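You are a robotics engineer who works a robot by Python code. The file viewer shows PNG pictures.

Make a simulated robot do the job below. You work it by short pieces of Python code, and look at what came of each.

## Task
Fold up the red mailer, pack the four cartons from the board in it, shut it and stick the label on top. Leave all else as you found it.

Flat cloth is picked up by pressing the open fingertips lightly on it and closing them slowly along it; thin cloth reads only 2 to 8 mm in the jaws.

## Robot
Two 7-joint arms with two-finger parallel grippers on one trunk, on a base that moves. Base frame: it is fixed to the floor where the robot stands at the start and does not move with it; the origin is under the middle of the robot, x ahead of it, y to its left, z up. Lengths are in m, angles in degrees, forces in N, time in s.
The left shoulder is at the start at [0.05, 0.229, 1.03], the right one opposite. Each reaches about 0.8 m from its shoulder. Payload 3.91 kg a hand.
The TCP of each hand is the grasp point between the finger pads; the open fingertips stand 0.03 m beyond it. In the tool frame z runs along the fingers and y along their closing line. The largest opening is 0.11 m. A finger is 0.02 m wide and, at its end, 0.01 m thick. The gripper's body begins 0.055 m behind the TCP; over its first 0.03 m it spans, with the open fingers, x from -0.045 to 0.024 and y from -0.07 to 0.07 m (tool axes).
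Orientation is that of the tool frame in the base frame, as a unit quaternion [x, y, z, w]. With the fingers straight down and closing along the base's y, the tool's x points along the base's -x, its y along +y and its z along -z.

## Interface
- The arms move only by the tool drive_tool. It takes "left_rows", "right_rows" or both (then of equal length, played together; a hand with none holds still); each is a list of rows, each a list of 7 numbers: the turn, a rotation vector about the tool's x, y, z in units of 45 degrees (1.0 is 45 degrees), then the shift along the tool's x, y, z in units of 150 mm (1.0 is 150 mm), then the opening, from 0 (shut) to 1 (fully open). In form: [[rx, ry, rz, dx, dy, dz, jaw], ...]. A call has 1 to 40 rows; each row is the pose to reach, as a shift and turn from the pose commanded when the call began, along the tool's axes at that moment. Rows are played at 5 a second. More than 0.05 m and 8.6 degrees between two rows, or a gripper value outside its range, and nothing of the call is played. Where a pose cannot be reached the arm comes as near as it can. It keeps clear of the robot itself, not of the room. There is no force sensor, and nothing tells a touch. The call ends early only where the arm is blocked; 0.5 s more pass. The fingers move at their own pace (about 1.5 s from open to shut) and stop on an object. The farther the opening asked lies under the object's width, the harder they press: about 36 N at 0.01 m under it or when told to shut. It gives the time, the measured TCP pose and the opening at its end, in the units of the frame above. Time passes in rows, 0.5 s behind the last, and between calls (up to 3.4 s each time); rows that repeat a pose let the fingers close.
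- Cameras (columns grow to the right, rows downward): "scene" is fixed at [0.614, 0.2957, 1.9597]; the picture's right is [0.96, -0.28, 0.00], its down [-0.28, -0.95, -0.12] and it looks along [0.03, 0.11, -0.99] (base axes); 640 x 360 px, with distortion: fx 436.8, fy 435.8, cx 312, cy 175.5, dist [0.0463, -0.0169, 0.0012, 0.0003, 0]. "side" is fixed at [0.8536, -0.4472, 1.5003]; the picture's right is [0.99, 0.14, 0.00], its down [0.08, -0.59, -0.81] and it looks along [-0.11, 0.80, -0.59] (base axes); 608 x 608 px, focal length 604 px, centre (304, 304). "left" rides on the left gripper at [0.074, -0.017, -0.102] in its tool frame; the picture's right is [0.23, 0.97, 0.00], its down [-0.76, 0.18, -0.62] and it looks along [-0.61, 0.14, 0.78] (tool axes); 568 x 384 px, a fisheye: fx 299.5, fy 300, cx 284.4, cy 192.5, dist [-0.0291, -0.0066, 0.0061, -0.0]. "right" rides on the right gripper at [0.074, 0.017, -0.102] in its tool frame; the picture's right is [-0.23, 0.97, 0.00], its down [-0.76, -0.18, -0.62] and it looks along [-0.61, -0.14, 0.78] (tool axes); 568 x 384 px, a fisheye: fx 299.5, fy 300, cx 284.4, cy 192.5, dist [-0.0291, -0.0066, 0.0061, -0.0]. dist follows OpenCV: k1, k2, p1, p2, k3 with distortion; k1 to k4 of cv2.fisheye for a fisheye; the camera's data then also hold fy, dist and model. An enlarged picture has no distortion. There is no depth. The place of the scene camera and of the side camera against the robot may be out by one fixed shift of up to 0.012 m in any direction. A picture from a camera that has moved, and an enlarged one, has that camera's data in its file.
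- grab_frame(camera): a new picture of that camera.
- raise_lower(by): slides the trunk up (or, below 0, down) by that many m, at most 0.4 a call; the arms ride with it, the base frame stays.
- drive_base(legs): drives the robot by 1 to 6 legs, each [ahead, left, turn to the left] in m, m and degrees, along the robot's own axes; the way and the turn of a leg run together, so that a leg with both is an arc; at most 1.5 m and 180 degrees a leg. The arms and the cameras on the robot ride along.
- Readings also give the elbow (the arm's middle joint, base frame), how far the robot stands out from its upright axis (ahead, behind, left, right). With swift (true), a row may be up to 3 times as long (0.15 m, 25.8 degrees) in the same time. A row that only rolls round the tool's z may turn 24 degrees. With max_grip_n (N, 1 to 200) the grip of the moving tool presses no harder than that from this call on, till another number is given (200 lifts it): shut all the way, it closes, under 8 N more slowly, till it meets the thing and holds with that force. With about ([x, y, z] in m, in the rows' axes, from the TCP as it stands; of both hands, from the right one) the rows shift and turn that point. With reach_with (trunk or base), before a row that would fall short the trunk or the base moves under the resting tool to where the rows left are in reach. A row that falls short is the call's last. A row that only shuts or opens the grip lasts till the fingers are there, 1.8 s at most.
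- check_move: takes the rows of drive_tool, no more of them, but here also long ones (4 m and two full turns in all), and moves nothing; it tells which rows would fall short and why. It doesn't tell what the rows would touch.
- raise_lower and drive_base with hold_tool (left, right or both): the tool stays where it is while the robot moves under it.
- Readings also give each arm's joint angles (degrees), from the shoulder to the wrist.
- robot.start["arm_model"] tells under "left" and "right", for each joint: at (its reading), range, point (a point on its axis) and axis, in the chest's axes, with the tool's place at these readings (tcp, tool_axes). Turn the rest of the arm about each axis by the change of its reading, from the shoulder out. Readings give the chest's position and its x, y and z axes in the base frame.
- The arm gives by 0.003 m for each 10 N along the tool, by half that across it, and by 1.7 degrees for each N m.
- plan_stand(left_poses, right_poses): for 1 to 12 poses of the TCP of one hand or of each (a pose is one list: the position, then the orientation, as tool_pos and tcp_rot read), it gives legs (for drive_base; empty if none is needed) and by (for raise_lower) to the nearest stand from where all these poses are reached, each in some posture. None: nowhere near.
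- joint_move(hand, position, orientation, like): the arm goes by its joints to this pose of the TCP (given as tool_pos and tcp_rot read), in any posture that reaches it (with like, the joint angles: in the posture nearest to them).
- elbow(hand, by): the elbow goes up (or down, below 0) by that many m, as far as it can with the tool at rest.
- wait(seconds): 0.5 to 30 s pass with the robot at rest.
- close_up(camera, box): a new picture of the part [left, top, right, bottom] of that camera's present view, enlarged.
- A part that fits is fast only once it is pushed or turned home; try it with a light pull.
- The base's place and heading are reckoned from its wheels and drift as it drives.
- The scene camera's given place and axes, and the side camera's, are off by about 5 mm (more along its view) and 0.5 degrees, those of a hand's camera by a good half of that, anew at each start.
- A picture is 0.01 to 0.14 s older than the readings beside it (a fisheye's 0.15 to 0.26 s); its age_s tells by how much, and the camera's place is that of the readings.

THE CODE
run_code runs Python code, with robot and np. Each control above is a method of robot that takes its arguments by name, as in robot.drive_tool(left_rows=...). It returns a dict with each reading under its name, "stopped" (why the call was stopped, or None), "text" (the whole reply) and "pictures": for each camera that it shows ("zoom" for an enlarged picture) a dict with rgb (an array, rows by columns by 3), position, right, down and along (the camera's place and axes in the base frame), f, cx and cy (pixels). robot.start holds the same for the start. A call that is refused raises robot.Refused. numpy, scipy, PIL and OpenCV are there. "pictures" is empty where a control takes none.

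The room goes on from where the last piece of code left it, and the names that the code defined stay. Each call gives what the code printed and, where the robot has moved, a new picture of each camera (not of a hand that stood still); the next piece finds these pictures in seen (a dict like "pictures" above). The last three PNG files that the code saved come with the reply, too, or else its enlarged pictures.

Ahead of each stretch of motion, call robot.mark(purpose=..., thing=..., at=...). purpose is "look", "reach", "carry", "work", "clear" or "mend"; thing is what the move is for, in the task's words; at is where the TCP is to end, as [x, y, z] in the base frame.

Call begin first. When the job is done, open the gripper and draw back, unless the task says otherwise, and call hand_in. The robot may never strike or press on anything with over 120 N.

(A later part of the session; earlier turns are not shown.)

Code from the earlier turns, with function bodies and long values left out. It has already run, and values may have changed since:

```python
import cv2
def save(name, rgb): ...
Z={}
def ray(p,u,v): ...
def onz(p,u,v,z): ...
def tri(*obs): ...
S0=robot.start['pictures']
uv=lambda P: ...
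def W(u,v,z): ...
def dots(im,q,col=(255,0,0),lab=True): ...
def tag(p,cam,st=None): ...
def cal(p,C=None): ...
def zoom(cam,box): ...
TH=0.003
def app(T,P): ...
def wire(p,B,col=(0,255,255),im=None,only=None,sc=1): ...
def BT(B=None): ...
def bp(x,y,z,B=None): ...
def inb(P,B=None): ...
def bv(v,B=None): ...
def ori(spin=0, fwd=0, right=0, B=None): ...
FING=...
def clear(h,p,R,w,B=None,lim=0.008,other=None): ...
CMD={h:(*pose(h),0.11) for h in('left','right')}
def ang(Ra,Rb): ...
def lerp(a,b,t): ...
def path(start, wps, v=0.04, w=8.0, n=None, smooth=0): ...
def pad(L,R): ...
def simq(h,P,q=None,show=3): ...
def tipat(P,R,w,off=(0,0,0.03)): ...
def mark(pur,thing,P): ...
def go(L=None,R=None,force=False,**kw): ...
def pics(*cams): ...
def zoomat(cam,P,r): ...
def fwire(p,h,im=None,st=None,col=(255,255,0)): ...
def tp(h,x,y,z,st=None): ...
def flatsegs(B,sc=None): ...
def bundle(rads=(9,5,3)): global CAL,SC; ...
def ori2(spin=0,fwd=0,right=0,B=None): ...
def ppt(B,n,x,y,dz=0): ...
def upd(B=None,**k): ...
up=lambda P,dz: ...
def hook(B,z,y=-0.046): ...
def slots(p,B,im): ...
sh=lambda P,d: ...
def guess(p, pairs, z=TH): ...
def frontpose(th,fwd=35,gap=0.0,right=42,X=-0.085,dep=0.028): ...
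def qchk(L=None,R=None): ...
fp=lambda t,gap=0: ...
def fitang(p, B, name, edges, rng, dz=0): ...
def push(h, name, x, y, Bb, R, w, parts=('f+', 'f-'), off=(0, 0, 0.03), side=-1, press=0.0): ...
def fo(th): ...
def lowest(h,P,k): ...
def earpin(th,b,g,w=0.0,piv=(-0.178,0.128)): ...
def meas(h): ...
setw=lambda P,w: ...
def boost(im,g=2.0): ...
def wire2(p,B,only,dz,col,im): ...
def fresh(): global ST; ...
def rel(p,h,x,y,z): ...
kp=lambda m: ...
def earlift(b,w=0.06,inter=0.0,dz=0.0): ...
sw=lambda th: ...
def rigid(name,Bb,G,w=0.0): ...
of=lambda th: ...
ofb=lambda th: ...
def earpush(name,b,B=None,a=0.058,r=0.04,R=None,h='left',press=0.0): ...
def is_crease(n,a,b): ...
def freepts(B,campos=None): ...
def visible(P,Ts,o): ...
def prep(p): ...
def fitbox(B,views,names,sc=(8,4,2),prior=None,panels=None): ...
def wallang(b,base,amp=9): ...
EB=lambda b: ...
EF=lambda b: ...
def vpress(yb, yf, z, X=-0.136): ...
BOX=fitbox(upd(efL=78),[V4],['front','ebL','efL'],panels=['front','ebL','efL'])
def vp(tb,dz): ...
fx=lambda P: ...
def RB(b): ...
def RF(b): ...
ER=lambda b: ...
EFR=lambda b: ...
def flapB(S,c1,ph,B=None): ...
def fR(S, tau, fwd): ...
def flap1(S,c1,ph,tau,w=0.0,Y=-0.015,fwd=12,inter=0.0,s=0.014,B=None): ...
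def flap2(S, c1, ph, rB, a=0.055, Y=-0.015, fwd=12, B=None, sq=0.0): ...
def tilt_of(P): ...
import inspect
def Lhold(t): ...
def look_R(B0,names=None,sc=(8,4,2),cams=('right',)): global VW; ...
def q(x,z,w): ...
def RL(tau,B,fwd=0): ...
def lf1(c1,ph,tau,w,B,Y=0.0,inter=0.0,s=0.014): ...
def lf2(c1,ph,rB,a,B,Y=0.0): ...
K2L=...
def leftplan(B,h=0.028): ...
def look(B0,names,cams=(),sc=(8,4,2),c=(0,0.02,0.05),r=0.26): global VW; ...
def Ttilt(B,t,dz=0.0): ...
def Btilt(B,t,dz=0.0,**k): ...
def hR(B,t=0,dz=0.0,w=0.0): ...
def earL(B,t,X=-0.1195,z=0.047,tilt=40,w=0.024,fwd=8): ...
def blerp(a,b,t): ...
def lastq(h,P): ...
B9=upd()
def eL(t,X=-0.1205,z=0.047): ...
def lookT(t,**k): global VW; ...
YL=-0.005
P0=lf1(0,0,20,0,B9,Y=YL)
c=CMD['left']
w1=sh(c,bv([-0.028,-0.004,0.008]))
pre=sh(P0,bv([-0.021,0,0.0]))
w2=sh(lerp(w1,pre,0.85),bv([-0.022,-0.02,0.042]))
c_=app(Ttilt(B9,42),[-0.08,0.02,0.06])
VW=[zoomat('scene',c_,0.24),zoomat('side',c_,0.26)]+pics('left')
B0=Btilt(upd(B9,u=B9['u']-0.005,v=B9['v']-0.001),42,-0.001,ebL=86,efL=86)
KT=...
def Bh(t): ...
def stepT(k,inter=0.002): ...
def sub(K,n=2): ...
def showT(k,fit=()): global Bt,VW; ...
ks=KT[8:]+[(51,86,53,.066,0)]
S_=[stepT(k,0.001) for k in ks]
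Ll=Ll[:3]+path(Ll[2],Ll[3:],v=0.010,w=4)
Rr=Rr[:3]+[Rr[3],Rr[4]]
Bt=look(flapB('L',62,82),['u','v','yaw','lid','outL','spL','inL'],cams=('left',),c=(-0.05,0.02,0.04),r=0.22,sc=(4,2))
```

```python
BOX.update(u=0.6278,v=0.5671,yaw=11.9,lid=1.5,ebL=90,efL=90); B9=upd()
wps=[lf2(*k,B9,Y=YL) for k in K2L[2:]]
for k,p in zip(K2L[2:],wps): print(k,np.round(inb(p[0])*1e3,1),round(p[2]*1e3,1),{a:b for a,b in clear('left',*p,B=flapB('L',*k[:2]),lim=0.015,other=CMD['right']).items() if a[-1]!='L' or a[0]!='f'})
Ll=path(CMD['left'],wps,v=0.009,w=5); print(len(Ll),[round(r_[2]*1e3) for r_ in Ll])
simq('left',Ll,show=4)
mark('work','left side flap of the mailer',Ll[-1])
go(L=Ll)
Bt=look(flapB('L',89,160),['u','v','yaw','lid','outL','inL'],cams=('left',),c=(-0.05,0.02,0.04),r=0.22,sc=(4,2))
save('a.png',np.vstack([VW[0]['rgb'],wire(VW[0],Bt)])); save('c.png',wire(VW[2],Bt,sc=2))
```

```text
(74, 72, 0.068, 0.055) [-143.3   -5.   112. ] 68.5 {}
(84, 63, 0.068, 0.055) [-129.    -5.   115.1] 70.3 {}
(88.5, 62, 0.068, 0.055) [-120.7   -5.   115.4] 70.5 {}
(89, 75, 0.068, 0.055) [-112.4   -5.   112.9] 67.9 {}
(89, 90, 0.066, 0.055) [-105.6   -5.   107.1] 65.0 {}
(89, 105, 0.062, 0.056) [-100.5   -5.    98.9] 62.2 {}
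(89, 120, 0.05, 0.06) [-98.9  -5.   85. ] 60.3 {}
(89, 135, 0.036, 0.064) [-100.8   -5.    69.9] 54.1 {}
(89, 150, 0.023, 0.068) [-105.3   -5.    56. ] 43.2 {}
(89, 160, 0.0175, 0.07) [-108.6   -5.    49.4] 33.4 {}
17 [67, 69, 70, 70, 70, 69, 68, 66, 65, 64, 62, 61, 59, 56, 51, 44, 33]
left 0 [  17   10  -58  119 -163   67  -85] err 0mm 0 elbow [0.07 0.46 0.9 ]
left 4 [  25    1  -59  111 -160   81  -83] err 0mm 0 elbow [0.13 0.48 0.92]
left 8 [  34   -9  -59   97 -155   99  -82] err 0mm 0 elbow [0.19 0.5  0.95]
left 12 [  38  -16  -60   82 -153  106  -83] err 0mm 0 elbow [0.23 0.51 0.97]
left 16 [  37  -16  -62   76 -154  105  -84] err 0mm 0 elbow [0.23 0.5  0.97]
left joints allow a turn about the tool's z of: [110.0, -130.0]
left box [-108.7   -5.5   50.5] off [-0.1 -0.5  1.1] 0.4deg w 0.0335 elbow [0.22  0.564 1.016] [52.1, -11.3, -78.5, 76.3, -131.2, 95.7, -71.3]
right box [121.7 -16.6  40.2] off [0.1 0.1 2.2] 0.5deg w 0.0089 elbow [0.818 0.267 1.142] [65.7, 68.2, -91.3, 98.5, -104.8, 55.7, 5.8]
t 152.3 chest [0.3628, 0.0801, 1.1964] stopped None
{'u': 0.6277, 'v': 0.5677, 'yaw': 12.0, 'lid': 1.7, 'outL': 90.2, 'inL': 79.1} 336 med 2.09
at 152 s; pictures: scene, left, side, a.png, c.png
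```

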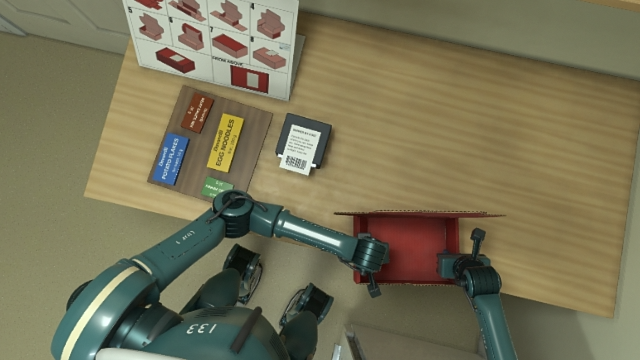

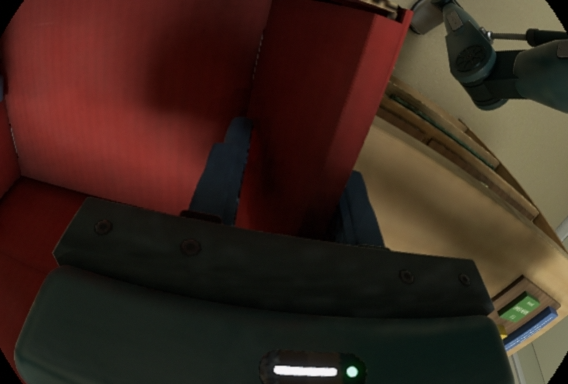

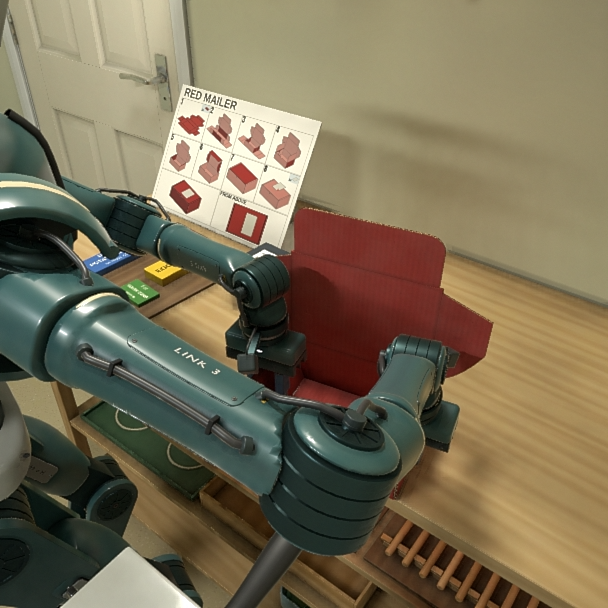

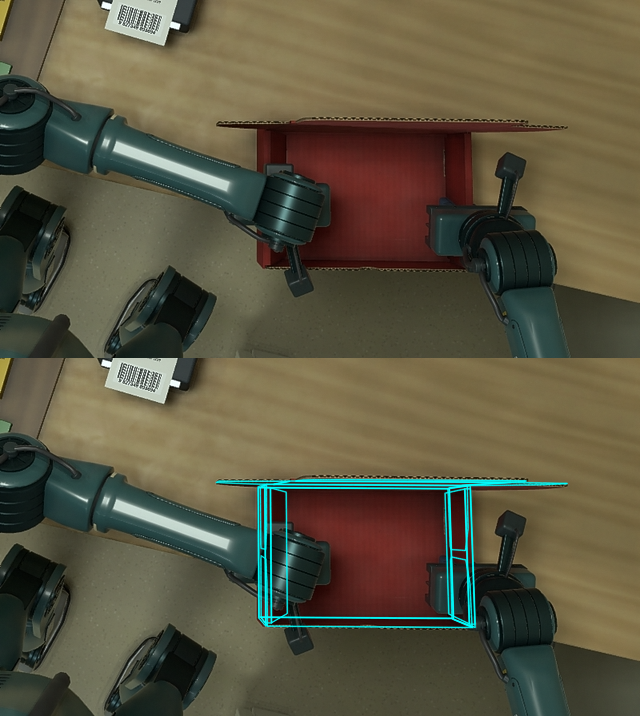

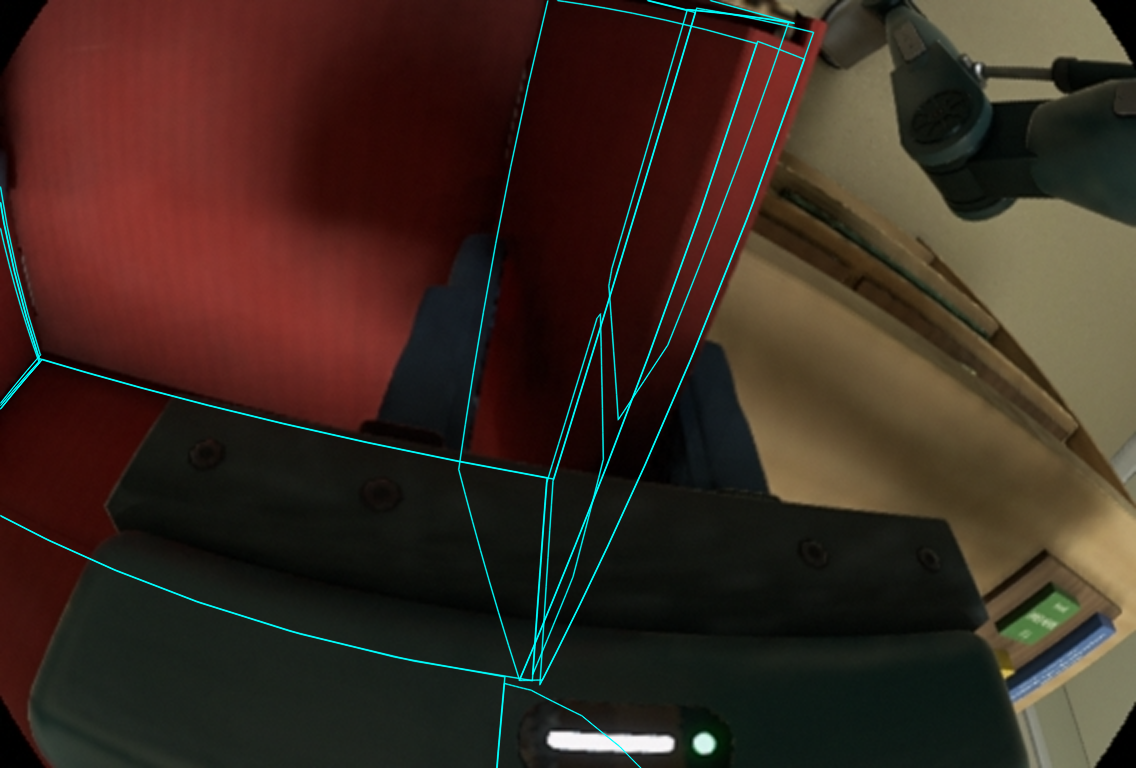

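```python
RLv=ori(0,0,0)
def ql(x,z,w): return (bp(x,YL,z),RLv,w)
xo=-0.1250
rows=[ql(xo+0.0135,0.0475,0.028),ql(xo+0.011,0.047,0.023),ql(xo+0.008,0.047,0.017),ql(xo+0.0056,0.047,0.010),ql(xo+0.005,0.047,0.003),ql(xo+0.005,0.047,0.0)]
mark('work','left inner wall of the mailer, tabs into slots',rows[-1])
go(L=rows,max_grip_n=200)
zl=zoom('left',[190,0,430,240]); save('c.png',np.clip(zl['rgb']*1.6,0,255)); zs=zoomat('scene',bp(-0.116,0.04,0.02),0.05); save('b.png',zs['rgb'])
```

```text
left joints allow a turn about the tool's z of: [110.0, -130.0]
left box [-118.2   -5.9   51. ] off [ 1.8 -0.9  4. ] 0.4deg w 0.0086 elbow [0.214 0.564 1.016] [52.0, -10.3, -78.7, 77.9, -130.3, 97.4, -70.7]
right box [119.5 -15.7  38.7] off [-2.   1.   0.7] 0.5deg w 0.0089 elbow [0.818 0.267 1.142] [65.7, 68.1, -91.3, 98.4, -104.6, 55.7, 5.7]
t 153.9 chest [0.3606, 0.0804, 1.1974] stopped None
at 154 s; pictures: scene, left, side, c.png, b.png
```

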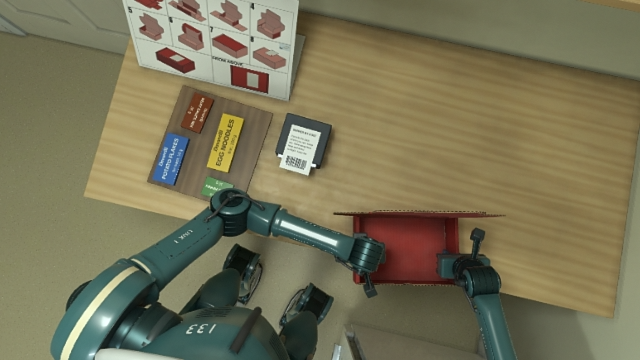

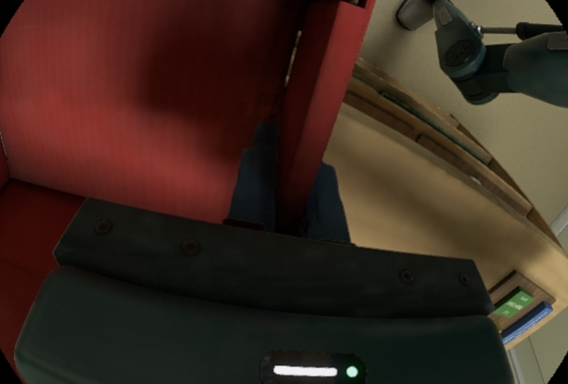

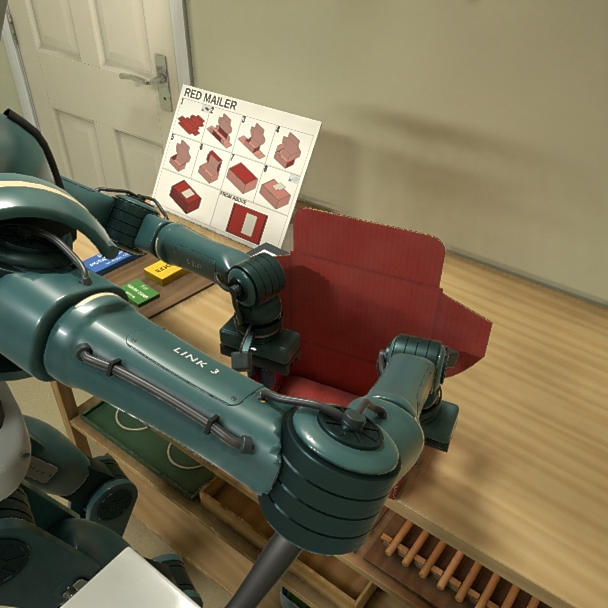

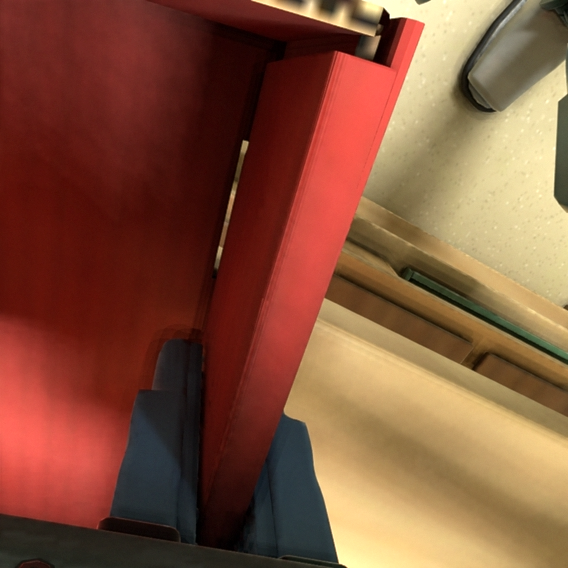

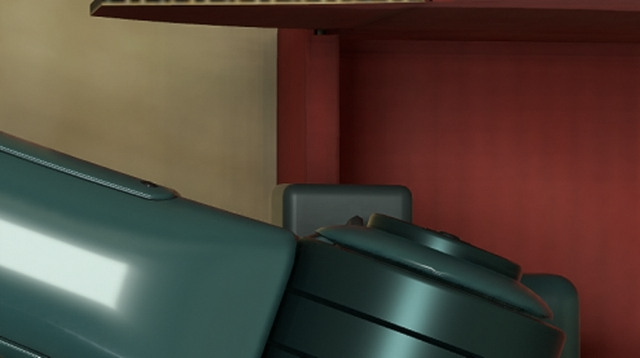

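```python
BF=upd(u=0.545,v=0.62,yaw=0)
def moveB(P,Ba,Bb,dz=0):
    T=BT(Bb)@np.linalg.inv(BT(Ba));return (app(T,P[0])+[0,0,dz],T[:3,:3]@P[1],P[2])
l0,r0=up(CMD['left'],0.0035),up(CMD['right'],0.0015)
ts=[0.03,0.2,0.42,0.64,0.84,0.97,1.0];dz=[0.002,0.003,0.003,0.003,0.003,0.002,0.0]
Ll=[moveB(l0,BOX,blerp(BOX,BF,t),d) for t,d in zip(ts,dz)];Rr=[moveB(r0,BOX,blerp(BOX,BF,t),d) for t,d in zip(ts,dz)]
mark('carry','red mailer',Ll[-1])
go(L=Ll,R=Rr,max_grip_n=200)
BOX.update(u=BF['u'],v=BF['v'],yaw=0,outL=90,spL=90,inL=90)
zl0=zoom('left',[220,0,380,160])
l1=CMD['left'];rows=[up(l1,-d) for d in(0.002,0.006,0.010,0.013)]
mark('work','left inner wall of the mailer, tabs into slots',rows[-1])
go(L=rows,max_grip_n=10)
zl=zoom('left',[220,0,380,160]); save('c.png',np.clip(np.hstack([zl0['rgb'],zl['rgb']])*1.6,0,255))
```

```text
left joints allow a turn about the tool's z of: [90.0, -280.0]
right joints allow a turn about the tool's z of: [140.0, -210.0]
left box [-189.7   88.5   49.9] off [-1.1 -0.2 -0.6] 0.5deg w 0.0086 elbow [0.124 0.605 1.021] [54.9, 7.7, -76.8, 88.6, -124.8, 95.6, -89.2]
right box [44.  26.1 38.7] off [-1.4 -1.2 -0.8] 0.5deg w 0.0089 elbow [0.805 0.315 1.121] [64.9, 58.1, -90.3, 104.2, -116.3, 62.6, 36.1]
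t 155.5 chest [0.3625, 0.0813, 1.1969] stopped None
left joints allow a turn about the tool's z of: [90.0, -280.0]
left box [-119.6   -4.6   43.7] off [0.4 0.4 6.2] 0.4deg w 0.0096 elbow [0.124 0.604 1.021] [54.4, 7.7, -77.4, 87.9, -125.4, 94.4, -89.5]
right box [121.  -18.4  40. ] off [-0.6 -1.7  0.5] 0.6deg w 0.0089 elbow [0.801 0.315 1.12 ] [64.9, 58.2, -90.3, 104.1, -116.3, 62.5, 36.1]
t 156.7 chest [0.362, 0.0809, 1.1975] stopped None
at 157 s; pictures: scene, right, left, side, c.png
```

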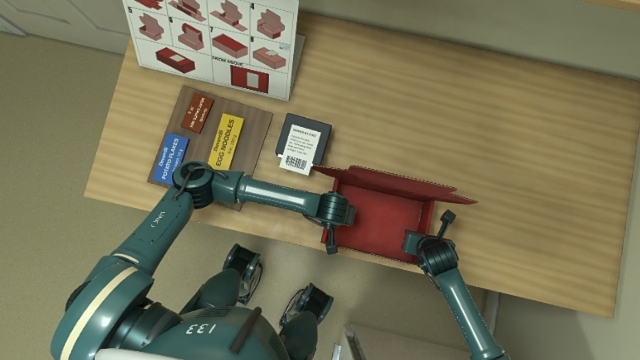

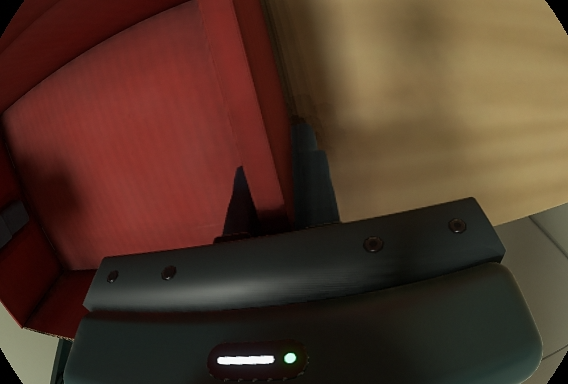

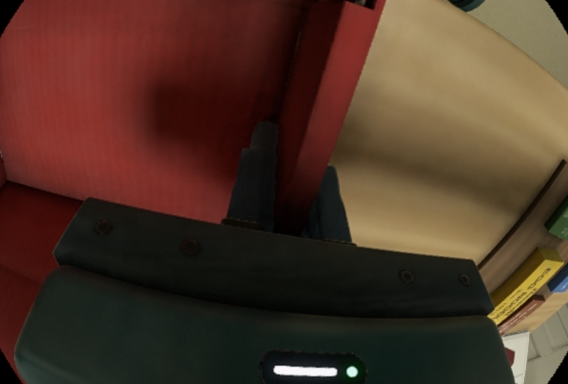

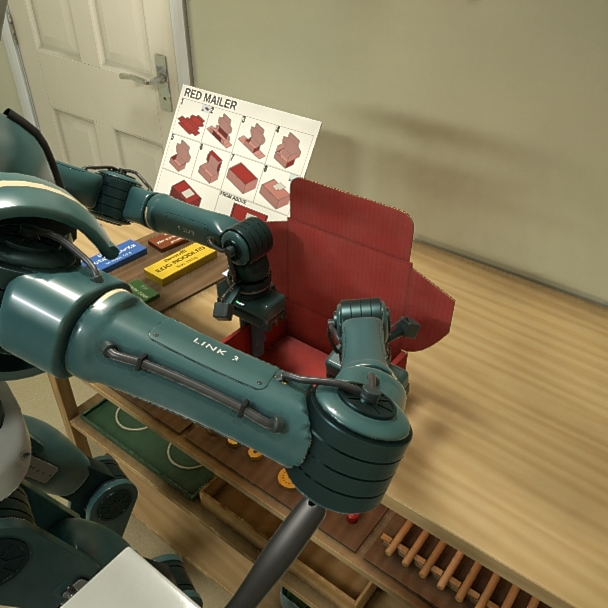

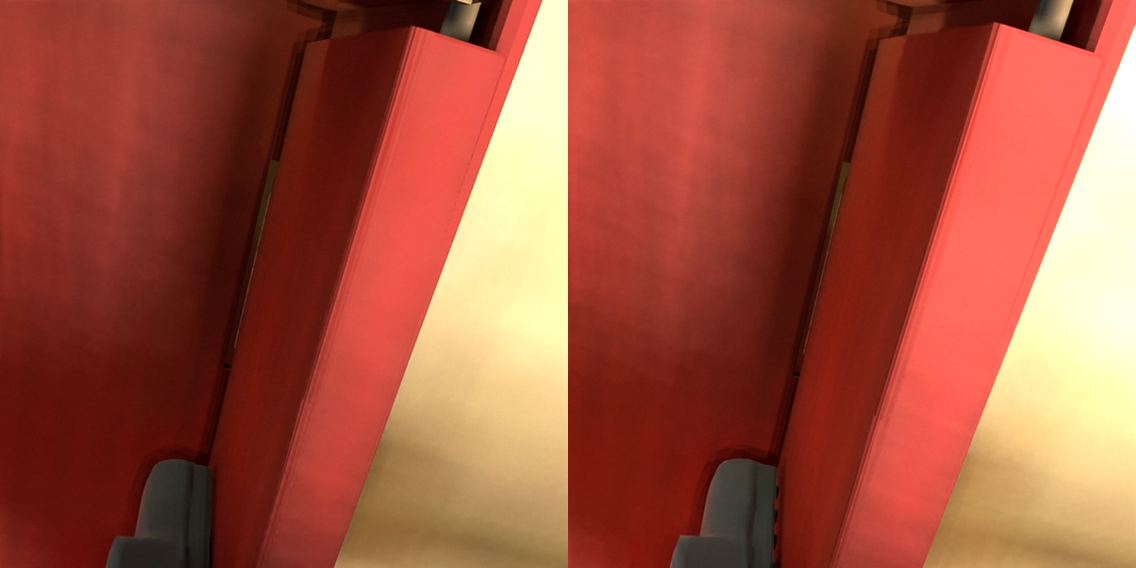

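```python
lz=up(CMD['left'],0.006)
Ll=[setw(up(lz,-0.001),0.004),setw(lz,0.016),setw(sh(lz,bv([0.001,0,0])),0.026)]
r1=CMD['right'];Rr=[setw(r1,0.004),setw(r1,0.016),setw(sh(r1,bv([-0.002,0,0])),0.026)]
mark('work','side walls of the mailer, check that the tabs hold',Ll[-1])
go(L=Ll,R=Rr,max_grip_n=200)
zl=zoom('left',[220,0,380,160]); zr=zoom('right',[150,0,390,240]); save('c.png',np.clip(np.hstack([zl['rgb']*1.6,zr['rgb']]),0,255))
Bt=look(BOX,['u','v','yaw','front','back','lid','tuck','duL','duR'],cams=('left','right'),sc=(4,2))
save('a.png',np.vstack([wire(VW[0],Bt),zoomat('scene',bp(0.116,0.02,0.02),0.06)['rgb']])); save('b.png',wire(VW[1],Bt))
```

```text
left joints allow a turn about the tool's z of: [90.0, -280.0]
right joints allow a turn about the tool's z of: [140.0, -210.0]
left box [-118.8   -6.    44.4] off [ 0.2 -1.   0.9] 0.2deg w 0.0258 elbow [0.127 0.604 1.021] [54.6, 7.5, -77.6, 87.8, -125.4, 94.5, -89.3]
right box [120.1 -17.6  39.3] off [ 0.6 -0.9 -0.2] 0.4deg w 0.0257 elbow [0.801 0.315 1.12 ] [64.8, 58.2, -90.3, 104.4, -116.4, 62.6, 36.1]
t 157.8 chest [0.3628, 0.0797, 1.1976] stopped None
{'u': 0.5446, 'v': 0.6193, 'yaw': -0.3, 'front': 90.6, 'back': 88.9, 'lid': 1.7, 'tuck': -0.9, 'duL': 0.0, 'duR': 1.1} 430 med 1.36
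at 158 s; pictures: scene, right, left, side, c.png, a.png, b.png
```

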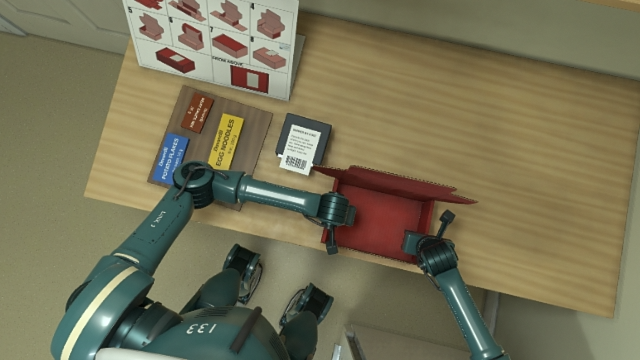

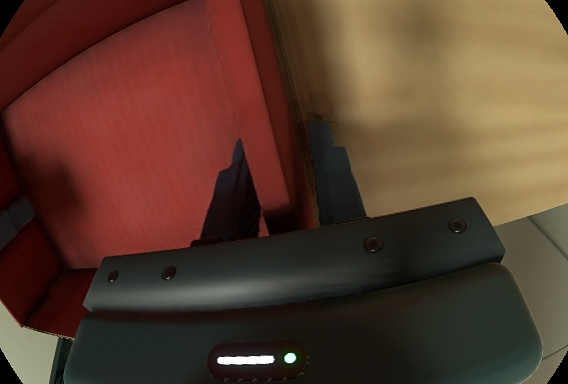

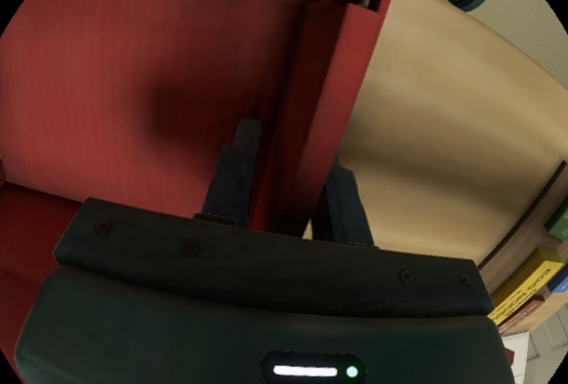

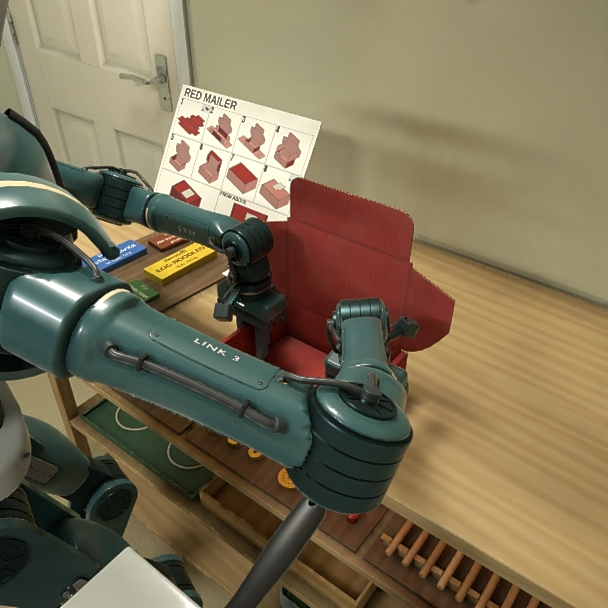

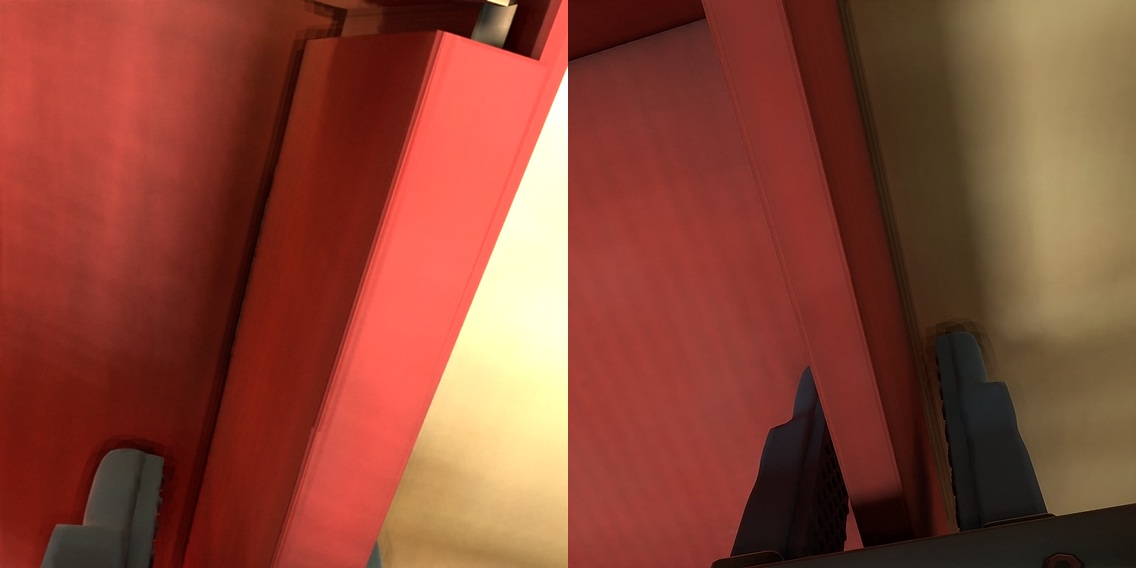

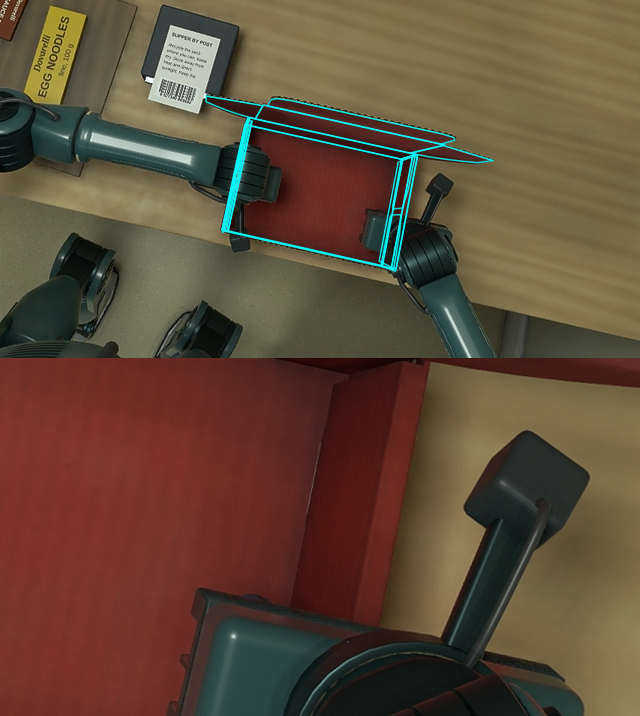

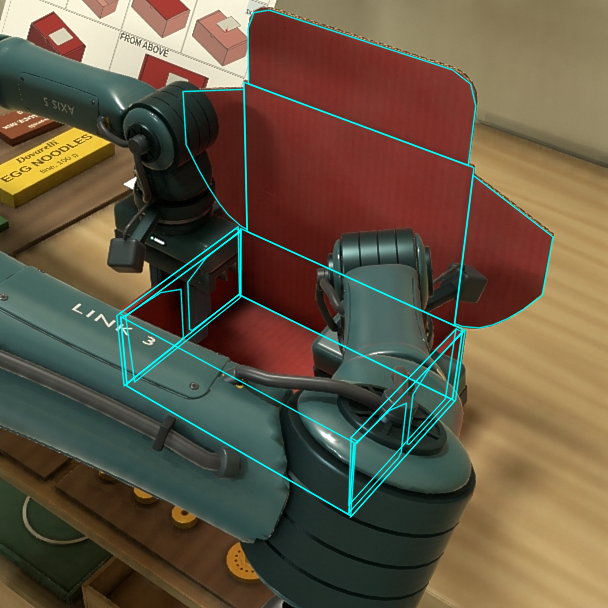

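```python
BOX.update(u=0.5447,v=0.6194,yaw=-0.25,front=89.5,back=89,lid=1.6)
print(type(Z), list(Z) if isinstance(Z,dict) else len(Z)); print(list(S0)); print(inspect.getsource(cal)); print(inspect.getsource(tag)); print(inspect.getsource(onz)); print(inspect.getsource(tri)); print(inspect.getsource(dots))
cs=zoomat('scene',W(0.08,0.72,0.82),0.17); cd=zoomat('side',W(0.08,0.72,0.82),0.19)
save('a.png',cs['rgb']); save('b.png',cd['rgb'])
```

```text
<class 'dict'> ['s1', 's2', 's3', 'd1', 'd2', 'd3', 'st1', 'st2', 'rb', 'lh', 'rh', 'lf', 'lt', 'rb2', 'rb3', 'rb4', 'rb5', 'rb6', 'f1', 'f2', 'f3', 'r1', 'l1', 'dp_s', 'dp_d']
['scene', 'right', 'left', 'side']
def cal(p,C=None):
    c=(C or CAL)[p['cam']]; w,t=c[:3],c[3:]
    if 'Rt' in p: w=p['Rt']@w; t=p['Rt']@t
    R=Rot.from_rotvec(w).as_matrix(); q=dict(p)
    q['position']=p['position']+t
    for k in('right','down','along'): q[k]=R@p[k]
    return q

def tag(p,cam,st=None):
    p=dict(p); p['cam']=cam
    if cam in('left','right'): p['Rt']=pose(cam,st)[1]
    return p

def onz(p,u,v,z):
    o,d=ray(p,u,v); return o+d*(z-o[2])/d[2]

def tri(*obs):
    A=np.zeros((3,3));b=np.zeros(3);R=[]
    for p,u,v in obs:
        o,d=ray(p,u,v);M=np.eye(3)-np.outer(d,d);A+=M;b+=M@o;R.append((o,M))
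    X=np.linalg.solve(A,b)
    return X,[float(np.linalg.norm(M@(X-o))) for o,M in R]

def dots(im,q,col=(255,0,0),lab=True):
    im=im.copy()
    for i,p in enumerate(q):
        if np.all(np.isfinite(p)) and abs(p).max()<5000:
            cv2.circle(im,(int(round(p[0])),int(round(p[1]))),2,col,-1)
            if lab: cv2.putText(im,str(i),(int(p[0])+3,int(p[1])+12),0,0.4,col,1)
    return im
at 158 s; pictures: a.png, b.png
```

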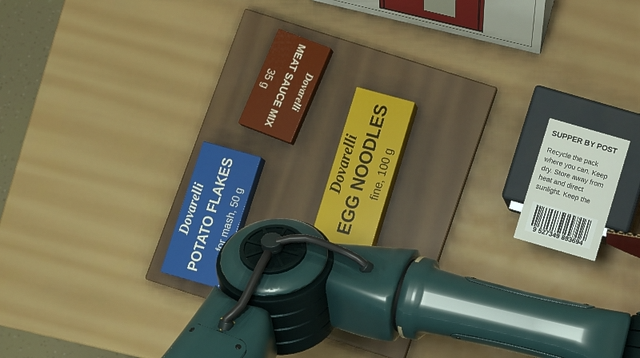

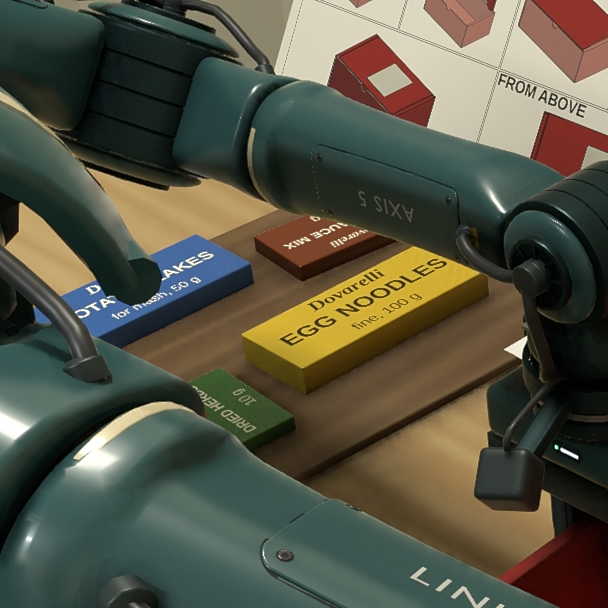

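```python
ims=[cv2.resize(Z[k]['rgb'],(400,int(400*Z[k]['rgb'].shape[0]/Z[k]['rgb'].shape[1]))) for k in('s1','s2','s3')]
ims2=[cv2.resize(Z[k]['rgb'],(400,400)) for k in('d1','d2','d3')]
save('a.png',np.vstack([np.hstack(ims),np.hstack(ims2)])); print([(k,Z[k].get('cam')) for k in Z])
```

```text
[('s1', 'scene'), ('s2', 'scene'), ('s3', 'scene'), ('d1', 'side'), ('d2', 'side'), ('d3', 'side'), ('st1', None), ('st2', None), ('rb', None), ('lh', None), ('rh', None), ('lf', None), ('lt', None), ('rb2', None), ('rb3', None), ('rb4', None), ('rb5', None), ('rb6', None), ('f1', 'side'), ('f2', 'side'), ('f3', 'scene'), ('r1', 'right'), ('l1', 'left'), ('dp_s', 'scene'), ('dp_d', 'side')]
at 158 s; pictures: a.png
```

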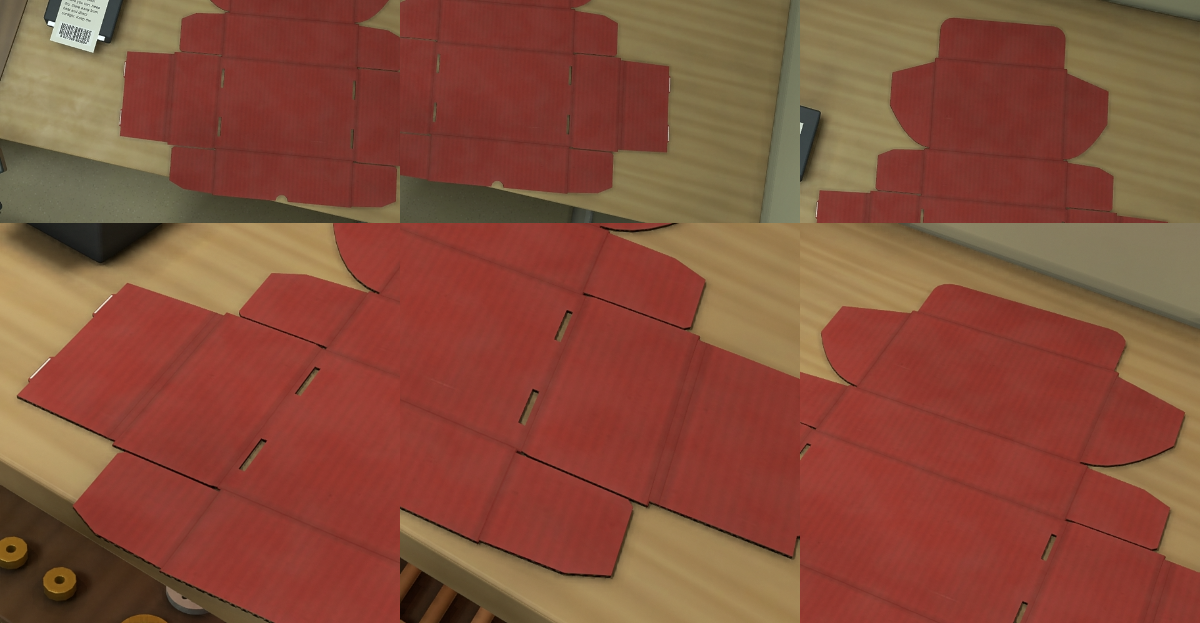

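```python
a_,b_=cal(cs),cal(cd)
for n,p,q_ in[('yellow',(415,101),(488,279)),('blue',(265,158),(251,264)),('blue2',(204,141),(201,235)),('brown',(293,144),(302,266)),('brown2',(239,123),(254,237))]:
    X,e=tri((a_,*p),(b_,*q_));print(n,np.round(uv(X),4),np.round(e,4))
def height(top,bot,zb):
    Pb=onz(b_,*bot,zb);o,d=ray(b_,*top);t=((Pb-o)[:2]@d[:2])/(d[:2]@d[:2]);return np.round(uv(o+d*t),4)
for n,t,b in[('yel',(305,368),(305,393)),('yel',(488,279),(488,297)),('blue',(251,264),(251,283)),('brown',(302,266),(302,280)),('green',(296,414),(296,430))]: print(n,height(t,b,0.806))
s0=cal(tag(S0['scene'],'scene')); crop=S0['scene']['rgb'][70:220,135:285]; save('a.png',cv2.resize(crop,None,fx=6,fy=6,interpolation=cv2.INTER_CUBIC))
```

```text
yellow [0.1497 0.8132 0.8189] [0.0004 0.0004]
blue [0.025  0.7274 0.8256] [0.0012 0.0012]
blue2 [-0.0347  0.7331  0.8233] [0.0012 0.0012]
brown [0.0476 0.7477 0.8226] [0.0003 0.0003]
brown2 [-0.0085  0.7567  0.8201] [0.0001 0.0001]
yel [0.1392 0.6675 0.8236]
yel [0.15   0.8124 0.8194]
blue [0.0162 0.7324 0.82  ]
brown [0.0393 0.7545 0.8164]
green [0.1633 0.6375 0.8171]
at 158 s; pictures: a.png
```

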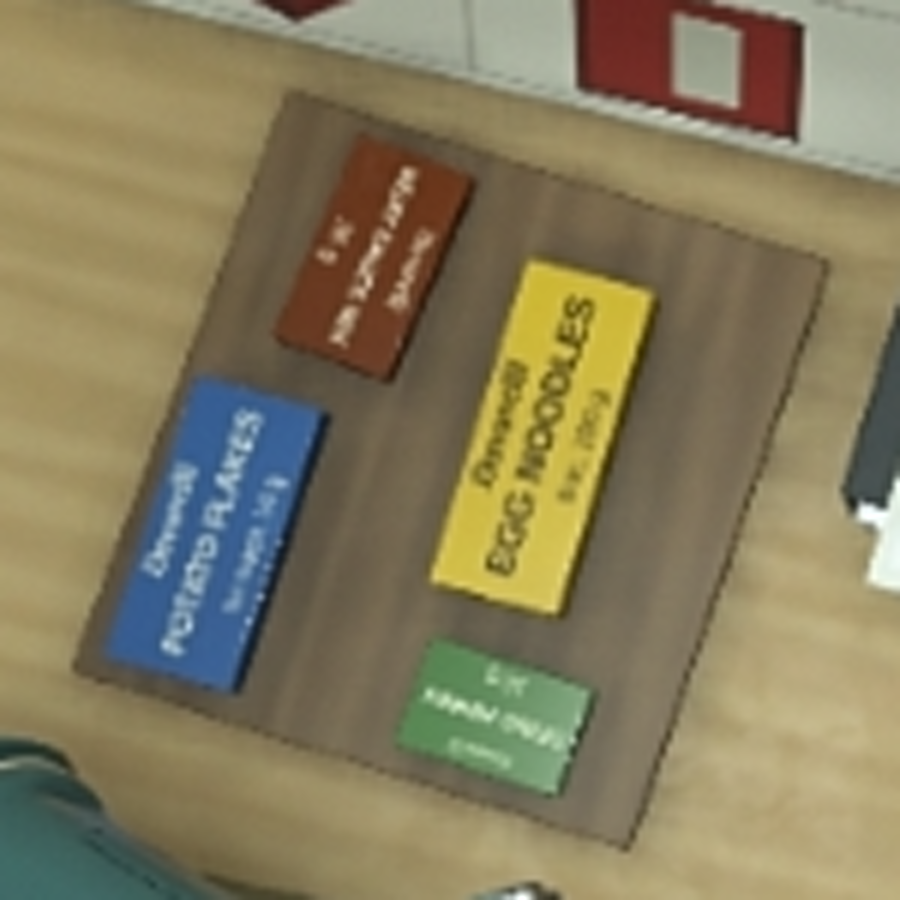

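```python
px=lambda x,y:(135+(x+0.5)/6-0.5,70+(y+0.5)/6-0.5)
cor={'yellow':([(528,256),(656,286),(559,617),(430,583)],0.822),'blue':([(197,372),(327,408),(236,693),(103,658)],0.821),'brown':([(357,131),(473,171),(390,380),(275,337)],0.818),'green':([(431,636),(592,684),(557,797),(397,746)],0.817)}
CT={}
def rect(P):
    c=P.mean(0);e1=(P[1]-P[0]+P[2]-P[3])/2;e2=(P[0]-P[3]+P[1]-P[2])/2;l1,l2=np.linalg.norm(e1),np.linalg.norm(e2)
    a=(np.degrees(np.arctan2(e1[1],e1[0]))*l1+(np.degrees(np.arctan2(e2[1],e2[0]))-90)*l2)/(l1+l2)
    return dict(u=c[0],v=c[1],top=c[2],a=l1,b=l2,yaw=a)   # a across (u), b along (v)
for n,(P,z) in cor.items():
    Q=np.array([uv(onz(s0,*px(*p),z)) for p in P]);CT[n]=rect(Q);print(n,{k:round(float(x),4) for k,x in CT[n].items()})
print('brown zoom',rect(np.array([uv(onz(a_,*p,0.818)) for p in[(277,29),(333,49),(293,144),(239,123)]])))
print('yellow side',[np.round(uv(onz(b_,*p,0.822)),4) for p in[(243,335),(305,368),(488,279)]],[np.round(uv(onz(a_,*p,0.822)),4) for p in[(357,87),(415,101)]])
print(FING.round(4)[np.lexsort(FING.T)][::max(1,len(FING)//25)])
zb=zoom('side',[140,270,200,330]); save('a.png',zb['rgb'])
```

```text
yellow {'u': 0.1173, 'v': 0.7395, 'top': 0.822, 'a': 0.0586, 'b': 0.1529, 'yaw': -2.3948}
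blue {'u': -0.0122, 'v': 0.6668, 'top': 0.821, 'a': 0.0598, 'b': 0.1317, 'yaw': -3.1288}
brown {'u': 0.0235, 'v': 0.8034, 'top': 0.818, 'a': 0.055, 'b': 0.1008, 'yaw': -7.4073}
green {'u': 0.1248, 'v': 0.614, 'top': 0.817, 'a': 0.0737, 'b': 0.0508, 'yaw': -4.2412}
brown zoom {'u': np.float64(0.025315020729203233), 'v': np.float64(0.8016590382451948), 'top': np.float64(0.8180000000000001), 'a': np.float64(0.056999952912873235), 'b': np.float64(0.09897284367353626), 'yaw': np.float64(-8.152021433703693)}
yellow side [array([0.0799, 0.6709, 0.822 ]), array([0.1372, 0.669 , 0.822 ]), array([0.1532, 0.8094, 0.822 ])] [array([0.0934, 0.8144, 0.822 ]), array([0.1507, 0.8129, 0.822 ])]
[[-0.013  -0.002  -0.057 ]
 [-0.0078  0.0115 -0.057 ]
 [-0.013   0.007  -0.051 ]
 [ 0.      0.     -0.045 ]
 [-0.0026  0.007  -0.045 ]
 [-0.0078  0.0115 -0.045 ]
 [-0.0073  0.     -0.0409]
 [-0.011   0.     -0.0368]
 [ 0.011   0.0145 -0.0368]
 [ 0.0073  0.0145 -0.0328]
 [ 0.0037  0.0145 -0.0287]
 [ 0.      0.0145 -0.0246]
 [-0.0037  0.0145 -0.0205]
 [-0.0073  0.0145 -0.0165]
 [-0.011   0.0145 -0.0124]
 [ 0.011   0.0109 -0.0083]
 [-0.011   0.0109 -0.0042]
 [ 0.011   0.0072 -0.0002]
 [-0.011   0.0072  0.0039]
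 [ 0.0037  0.      0.008 ]
 [-0.0073  0.0072  0.008 ]
 [-0.011   0.0145  0.008 ]
 [ 0.006   0.01    0.0117]
 [ 0.002   0.      0.019 ]
 [-0.01    0.01    0.0227]
 [ 0.01    0.01    0.0263]]
at 158 s; pictures: a.png
```

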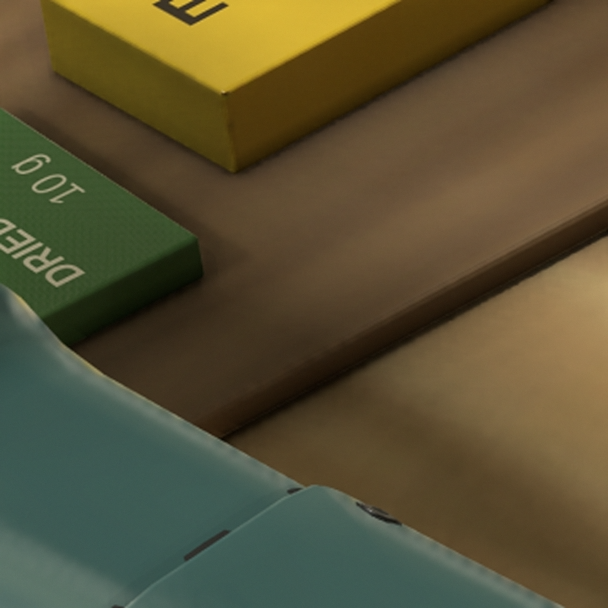

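```python
CT['yellow'].update(u=0.1165,v=0.7405,top=0.826,a=0.058,b=0.148,yaw=-3.5); CT['blue'].update(top=0.822,a=0.059); CT['brown'].update(u=0.025,v=0.802,top=0.8175,a=0.056,b=0.099,yaw=-8); CT['green'].update(top=0.8175)
TB=dict(u=0,v=0,yaw=0)
def hpose(u,v,ztip,spin,w): return (W(u,v,ztip+0.03),ori(spin,0,0,TB),w)
def dustP(S,beta,lam,B=None,tilt=45,spin=180,s=0.112,out=0.0):
    m=1 if S=='R' else -1;Bb=upd(B,**{'du'+S:beta,'lid':lam});h='right' if m==1 else 'left'
    R=ori(spin,0,-m*tilt,B);P=ppt(Bb,'du'+S,m*0.1838,0.1623+s,-TH/2*np.sin(np.radians(beta)))
    ydir=np.sign((R[:,1]@bv([-m,0,0])))
    return sh(tipat(P,R,0.0,(0,ydir*0.01,0.03)),bv([m*out,0,0],B))
waitR=dustP('R',0,1.6,out=0.03)
c=CMD['right'];Rr=path(c,[up(c,0.05),up(c,0.082)],v=0.03)+path(up(c,0.082),[sh(lerp(c,waitR,0.6),[0,0,0])[:0] or (bp(0.19,0.0,0.185),lerp(c,waitR,0.55)[1],0.0),waitR],v=0.035,w=7,smooth=2)
y=CT['yellow'];hovY=hpose(y['u'],y['v'],0.852,y['yaw'],0.08)
c=CMD['left'];Ll=path(c,[up(c,0.083)],v=0.03)+path(up(c,0.083),[hpose(0.38,0.615,0.915,0,0.035),hpose(0.20,0.66,0.915,-2,0.07),hovY],v=0.042,w=7,smooth=2)
print(len(Ll),len(Rr));Ll,Rr=pad(Ll,Rr)
for l,r_ in zip(Ll,Rr): print(np.round(uv(l[0]),3),clear('left',*l,lim=0.012),'|',np.round(inb(r_[0])*1e3),clear('right',*r_,lim=0.012))
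print(qchk(Ll,Rr))
```

```text
12 10
[0.426 0.615 0.871] {'f+:efL': 9.9, 'f+:ebL': 10.0, 'f+:outL': 7.4, 'f+:spL': 8.9, 'f-:spL': 10.4, 'f-:inL': 8.9} | [120. -16.  67.] {'f+:efR': 11.2, 'f+:outR': 8.6, 'f+:spR': 10.2, 'f-:efR': 11.7, 'f-:spR': 9.1, 'f-:inR': 7.6}
[0.426 0.615 0.899] {'f+:efL': 9.9, 'f+:ebL': 10.5, 'f+:outL': 7.4, 'f+:spL': 8.9, 'f-:spL': 10.4, 'f-:inL': 8.9} | [120. -16.  94.] {'f+:efR': 11.2, 'f+:outR': 8.6, 'f+:spR': 10.2, 'f-:efR': 11.7, 'f-:spR': 9.1, 'f-:inR': 7.6}
[0.426 0.615 0.926] {} | [120. -16. 121.] {'f+:outR': 11.0, 'f+:spR': 11.5, 'f-:spR': 10.5, 'f-:inR': 10.2}
[0.388 0.616 0.94 ] {} | [138. -12. 138.] {}
[0.349 0.623 0.944] {} | [156.  -8. 154.] {}
[0.31  0.632 0.945] {} | [174.  -1. 170.] {}
[0.272 0.642 0.945] {} | [192.  12. 183.] {}
[0.234 0.655 0.942] {} | [209.  30. 193.] {}
[0.198 0.671 0.934] {} | [226.  56. 201.] {}
[0.167 0.692 0.92 ] {} | [242.  82. 208.] {}
[0.142 0.716 0.901] {} | [242.  82. 208.] {}
[0.116 0.741 0.882] {} | [242.  82. 208.] {}
(False, 'right hand would fall short: row 10, 11, 12 (row 10: the arm is stretched; short by 0.01 m and 2.0 degrees; no clear posture reaches the last pose from here; it does with the base 0.1 m ahead and 0.0 to the left; it does with the ')
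at 158 s; pictures: scene, side
```

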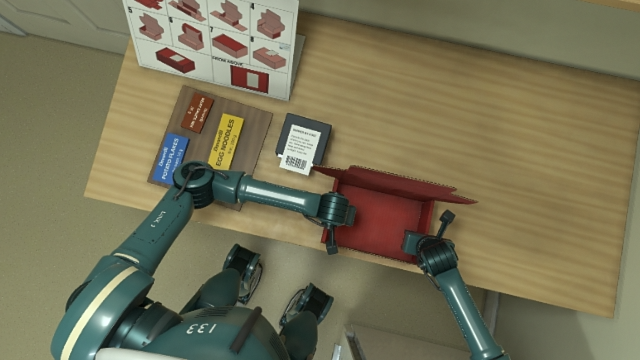

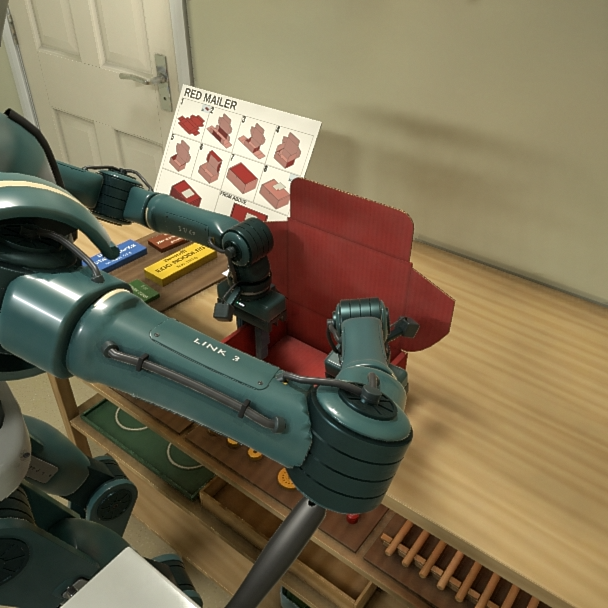

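```python
def dustP(S,beta,lam,B=None,tilt=42,spin=180,fwd=16,s=0.112,out=0.0):
    m=1 if S=='R' else -1;Bb=upd(B,**{'du'+S:beta,'lid':lam})
    R=ori2(spin,fwd,-m*tilt,B);P=ppt(Bb,'du'+S,m*0.1838,0.1623+s,-TH/2*np.sin(np.radians(beta)))
    ydir=np.sign((R[:,1]@bv([-m,0,0])))
    return sh(tipat(P,R,0.0,(0,ydir*0.01,0.03)),bv([m*out,0,0],B))
KD=[(0,1.6),(15,1.6),(30,1.6),(45,1.6),(60,1.6),(75,1.6),(86,2),(94,4),(94,15),(94,26),(94,37),(94,47)]
waitR=dustP('R',0,1.6,out=0.025)
c=CMD['right'];Rr=path(c,[up(c,0.05),up(c,0.082)],v=0.03)+path(up(c,0.082),[(bp(0.19,0.0,0.185),lerp(c,waitR,0.55)[1],0.0),waitR],v=0.035,w=7,smooth=2)
RR=Rr+[dustP('R',*k) for k in KD];print(qchk(None,RR),lastq('right',RR)); simq('right',RR,show=5)
for sp,fw in((180,16),(0,16),(0,0),(180,0)):
    LL=[up(CMD['left'],0.1),hpose(0.40,0.58,0.98,90 if sp else 0,0)]+[dustP('L',0,1.6,spin=sp,fwd=fw,out=0.025)]+[dustP('L',*k,spin=sp,fwd=fw) for k in KD];print(sp,fw,qchk(LL),lastq('left',LL))
for k in KD[::2]+KD[-1:]:
    print(k,clear('right',*dustP('R',*k),B=upd(duR=k[0],lid=k[1]),lim=0.015))
```

```text
(True, '') j6 margin 23 err 0
right 0 [  68   59  -89  107 -114   66   35] err 0mm 0 elbow [0.81 0.31 1.13]
right 5 [ 74  67 -79  96 -81  71   6] err 0mm 0 elbow [0.82 0.28 1.16]
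right 10 [ 76  49 -73  51 -57  88 -22] err 0mm 0 elbow [0.79 0.37 1.15]
right 15 [ 70  65 -72  83 -55  77 -11] err 0mm 0 elbow [0.82 0.29 1.15]
right 20 [ 61  73 -75  96 -55  65 -15] err 0mm 0 elbow [0.82 0.24 1.15]
right 21 [ 58  73 -76  95 -55  62 -17] err 0mm 0 elbow [0.82 0.24 1.14]
180 16 (True, '') j6 margin 0 err 0
0 16 (True, '') j6 margin 0 err 0
0 0 (True, '') j6 margin 0 err 0
180 0 (True, '') j6 margin 0 err 0
(0, 1.6) {'f+:duR': 7.4, 'f-:duR': 0.4}
(30, 1.6) {'f+:duR': 7.1, 'f-:duR': 0.9}
(60, 1.6) {'f+:duR': 7.3, 'f-:duR': 0.8}
(86, 2) {'f+:duR': 7.4, 'f-:duR': 0.1}
(94, 15) {'f+:duR': 6.7, 'f-:duR': -0.7}
(94, 37) {'f+:duR': 6.9, 'f-:duR': -0.7}
(94, 47) {'f+:efR': 14.6, 'f+:outR': 9.6, 'f+:spR': 8.2, 'f+:inR': 11.3, 'f+:duR': 7.0, 'f-:spR': 14.5, 'f-:duR': -0.6}
at 158 s; pictures: scene, side
```

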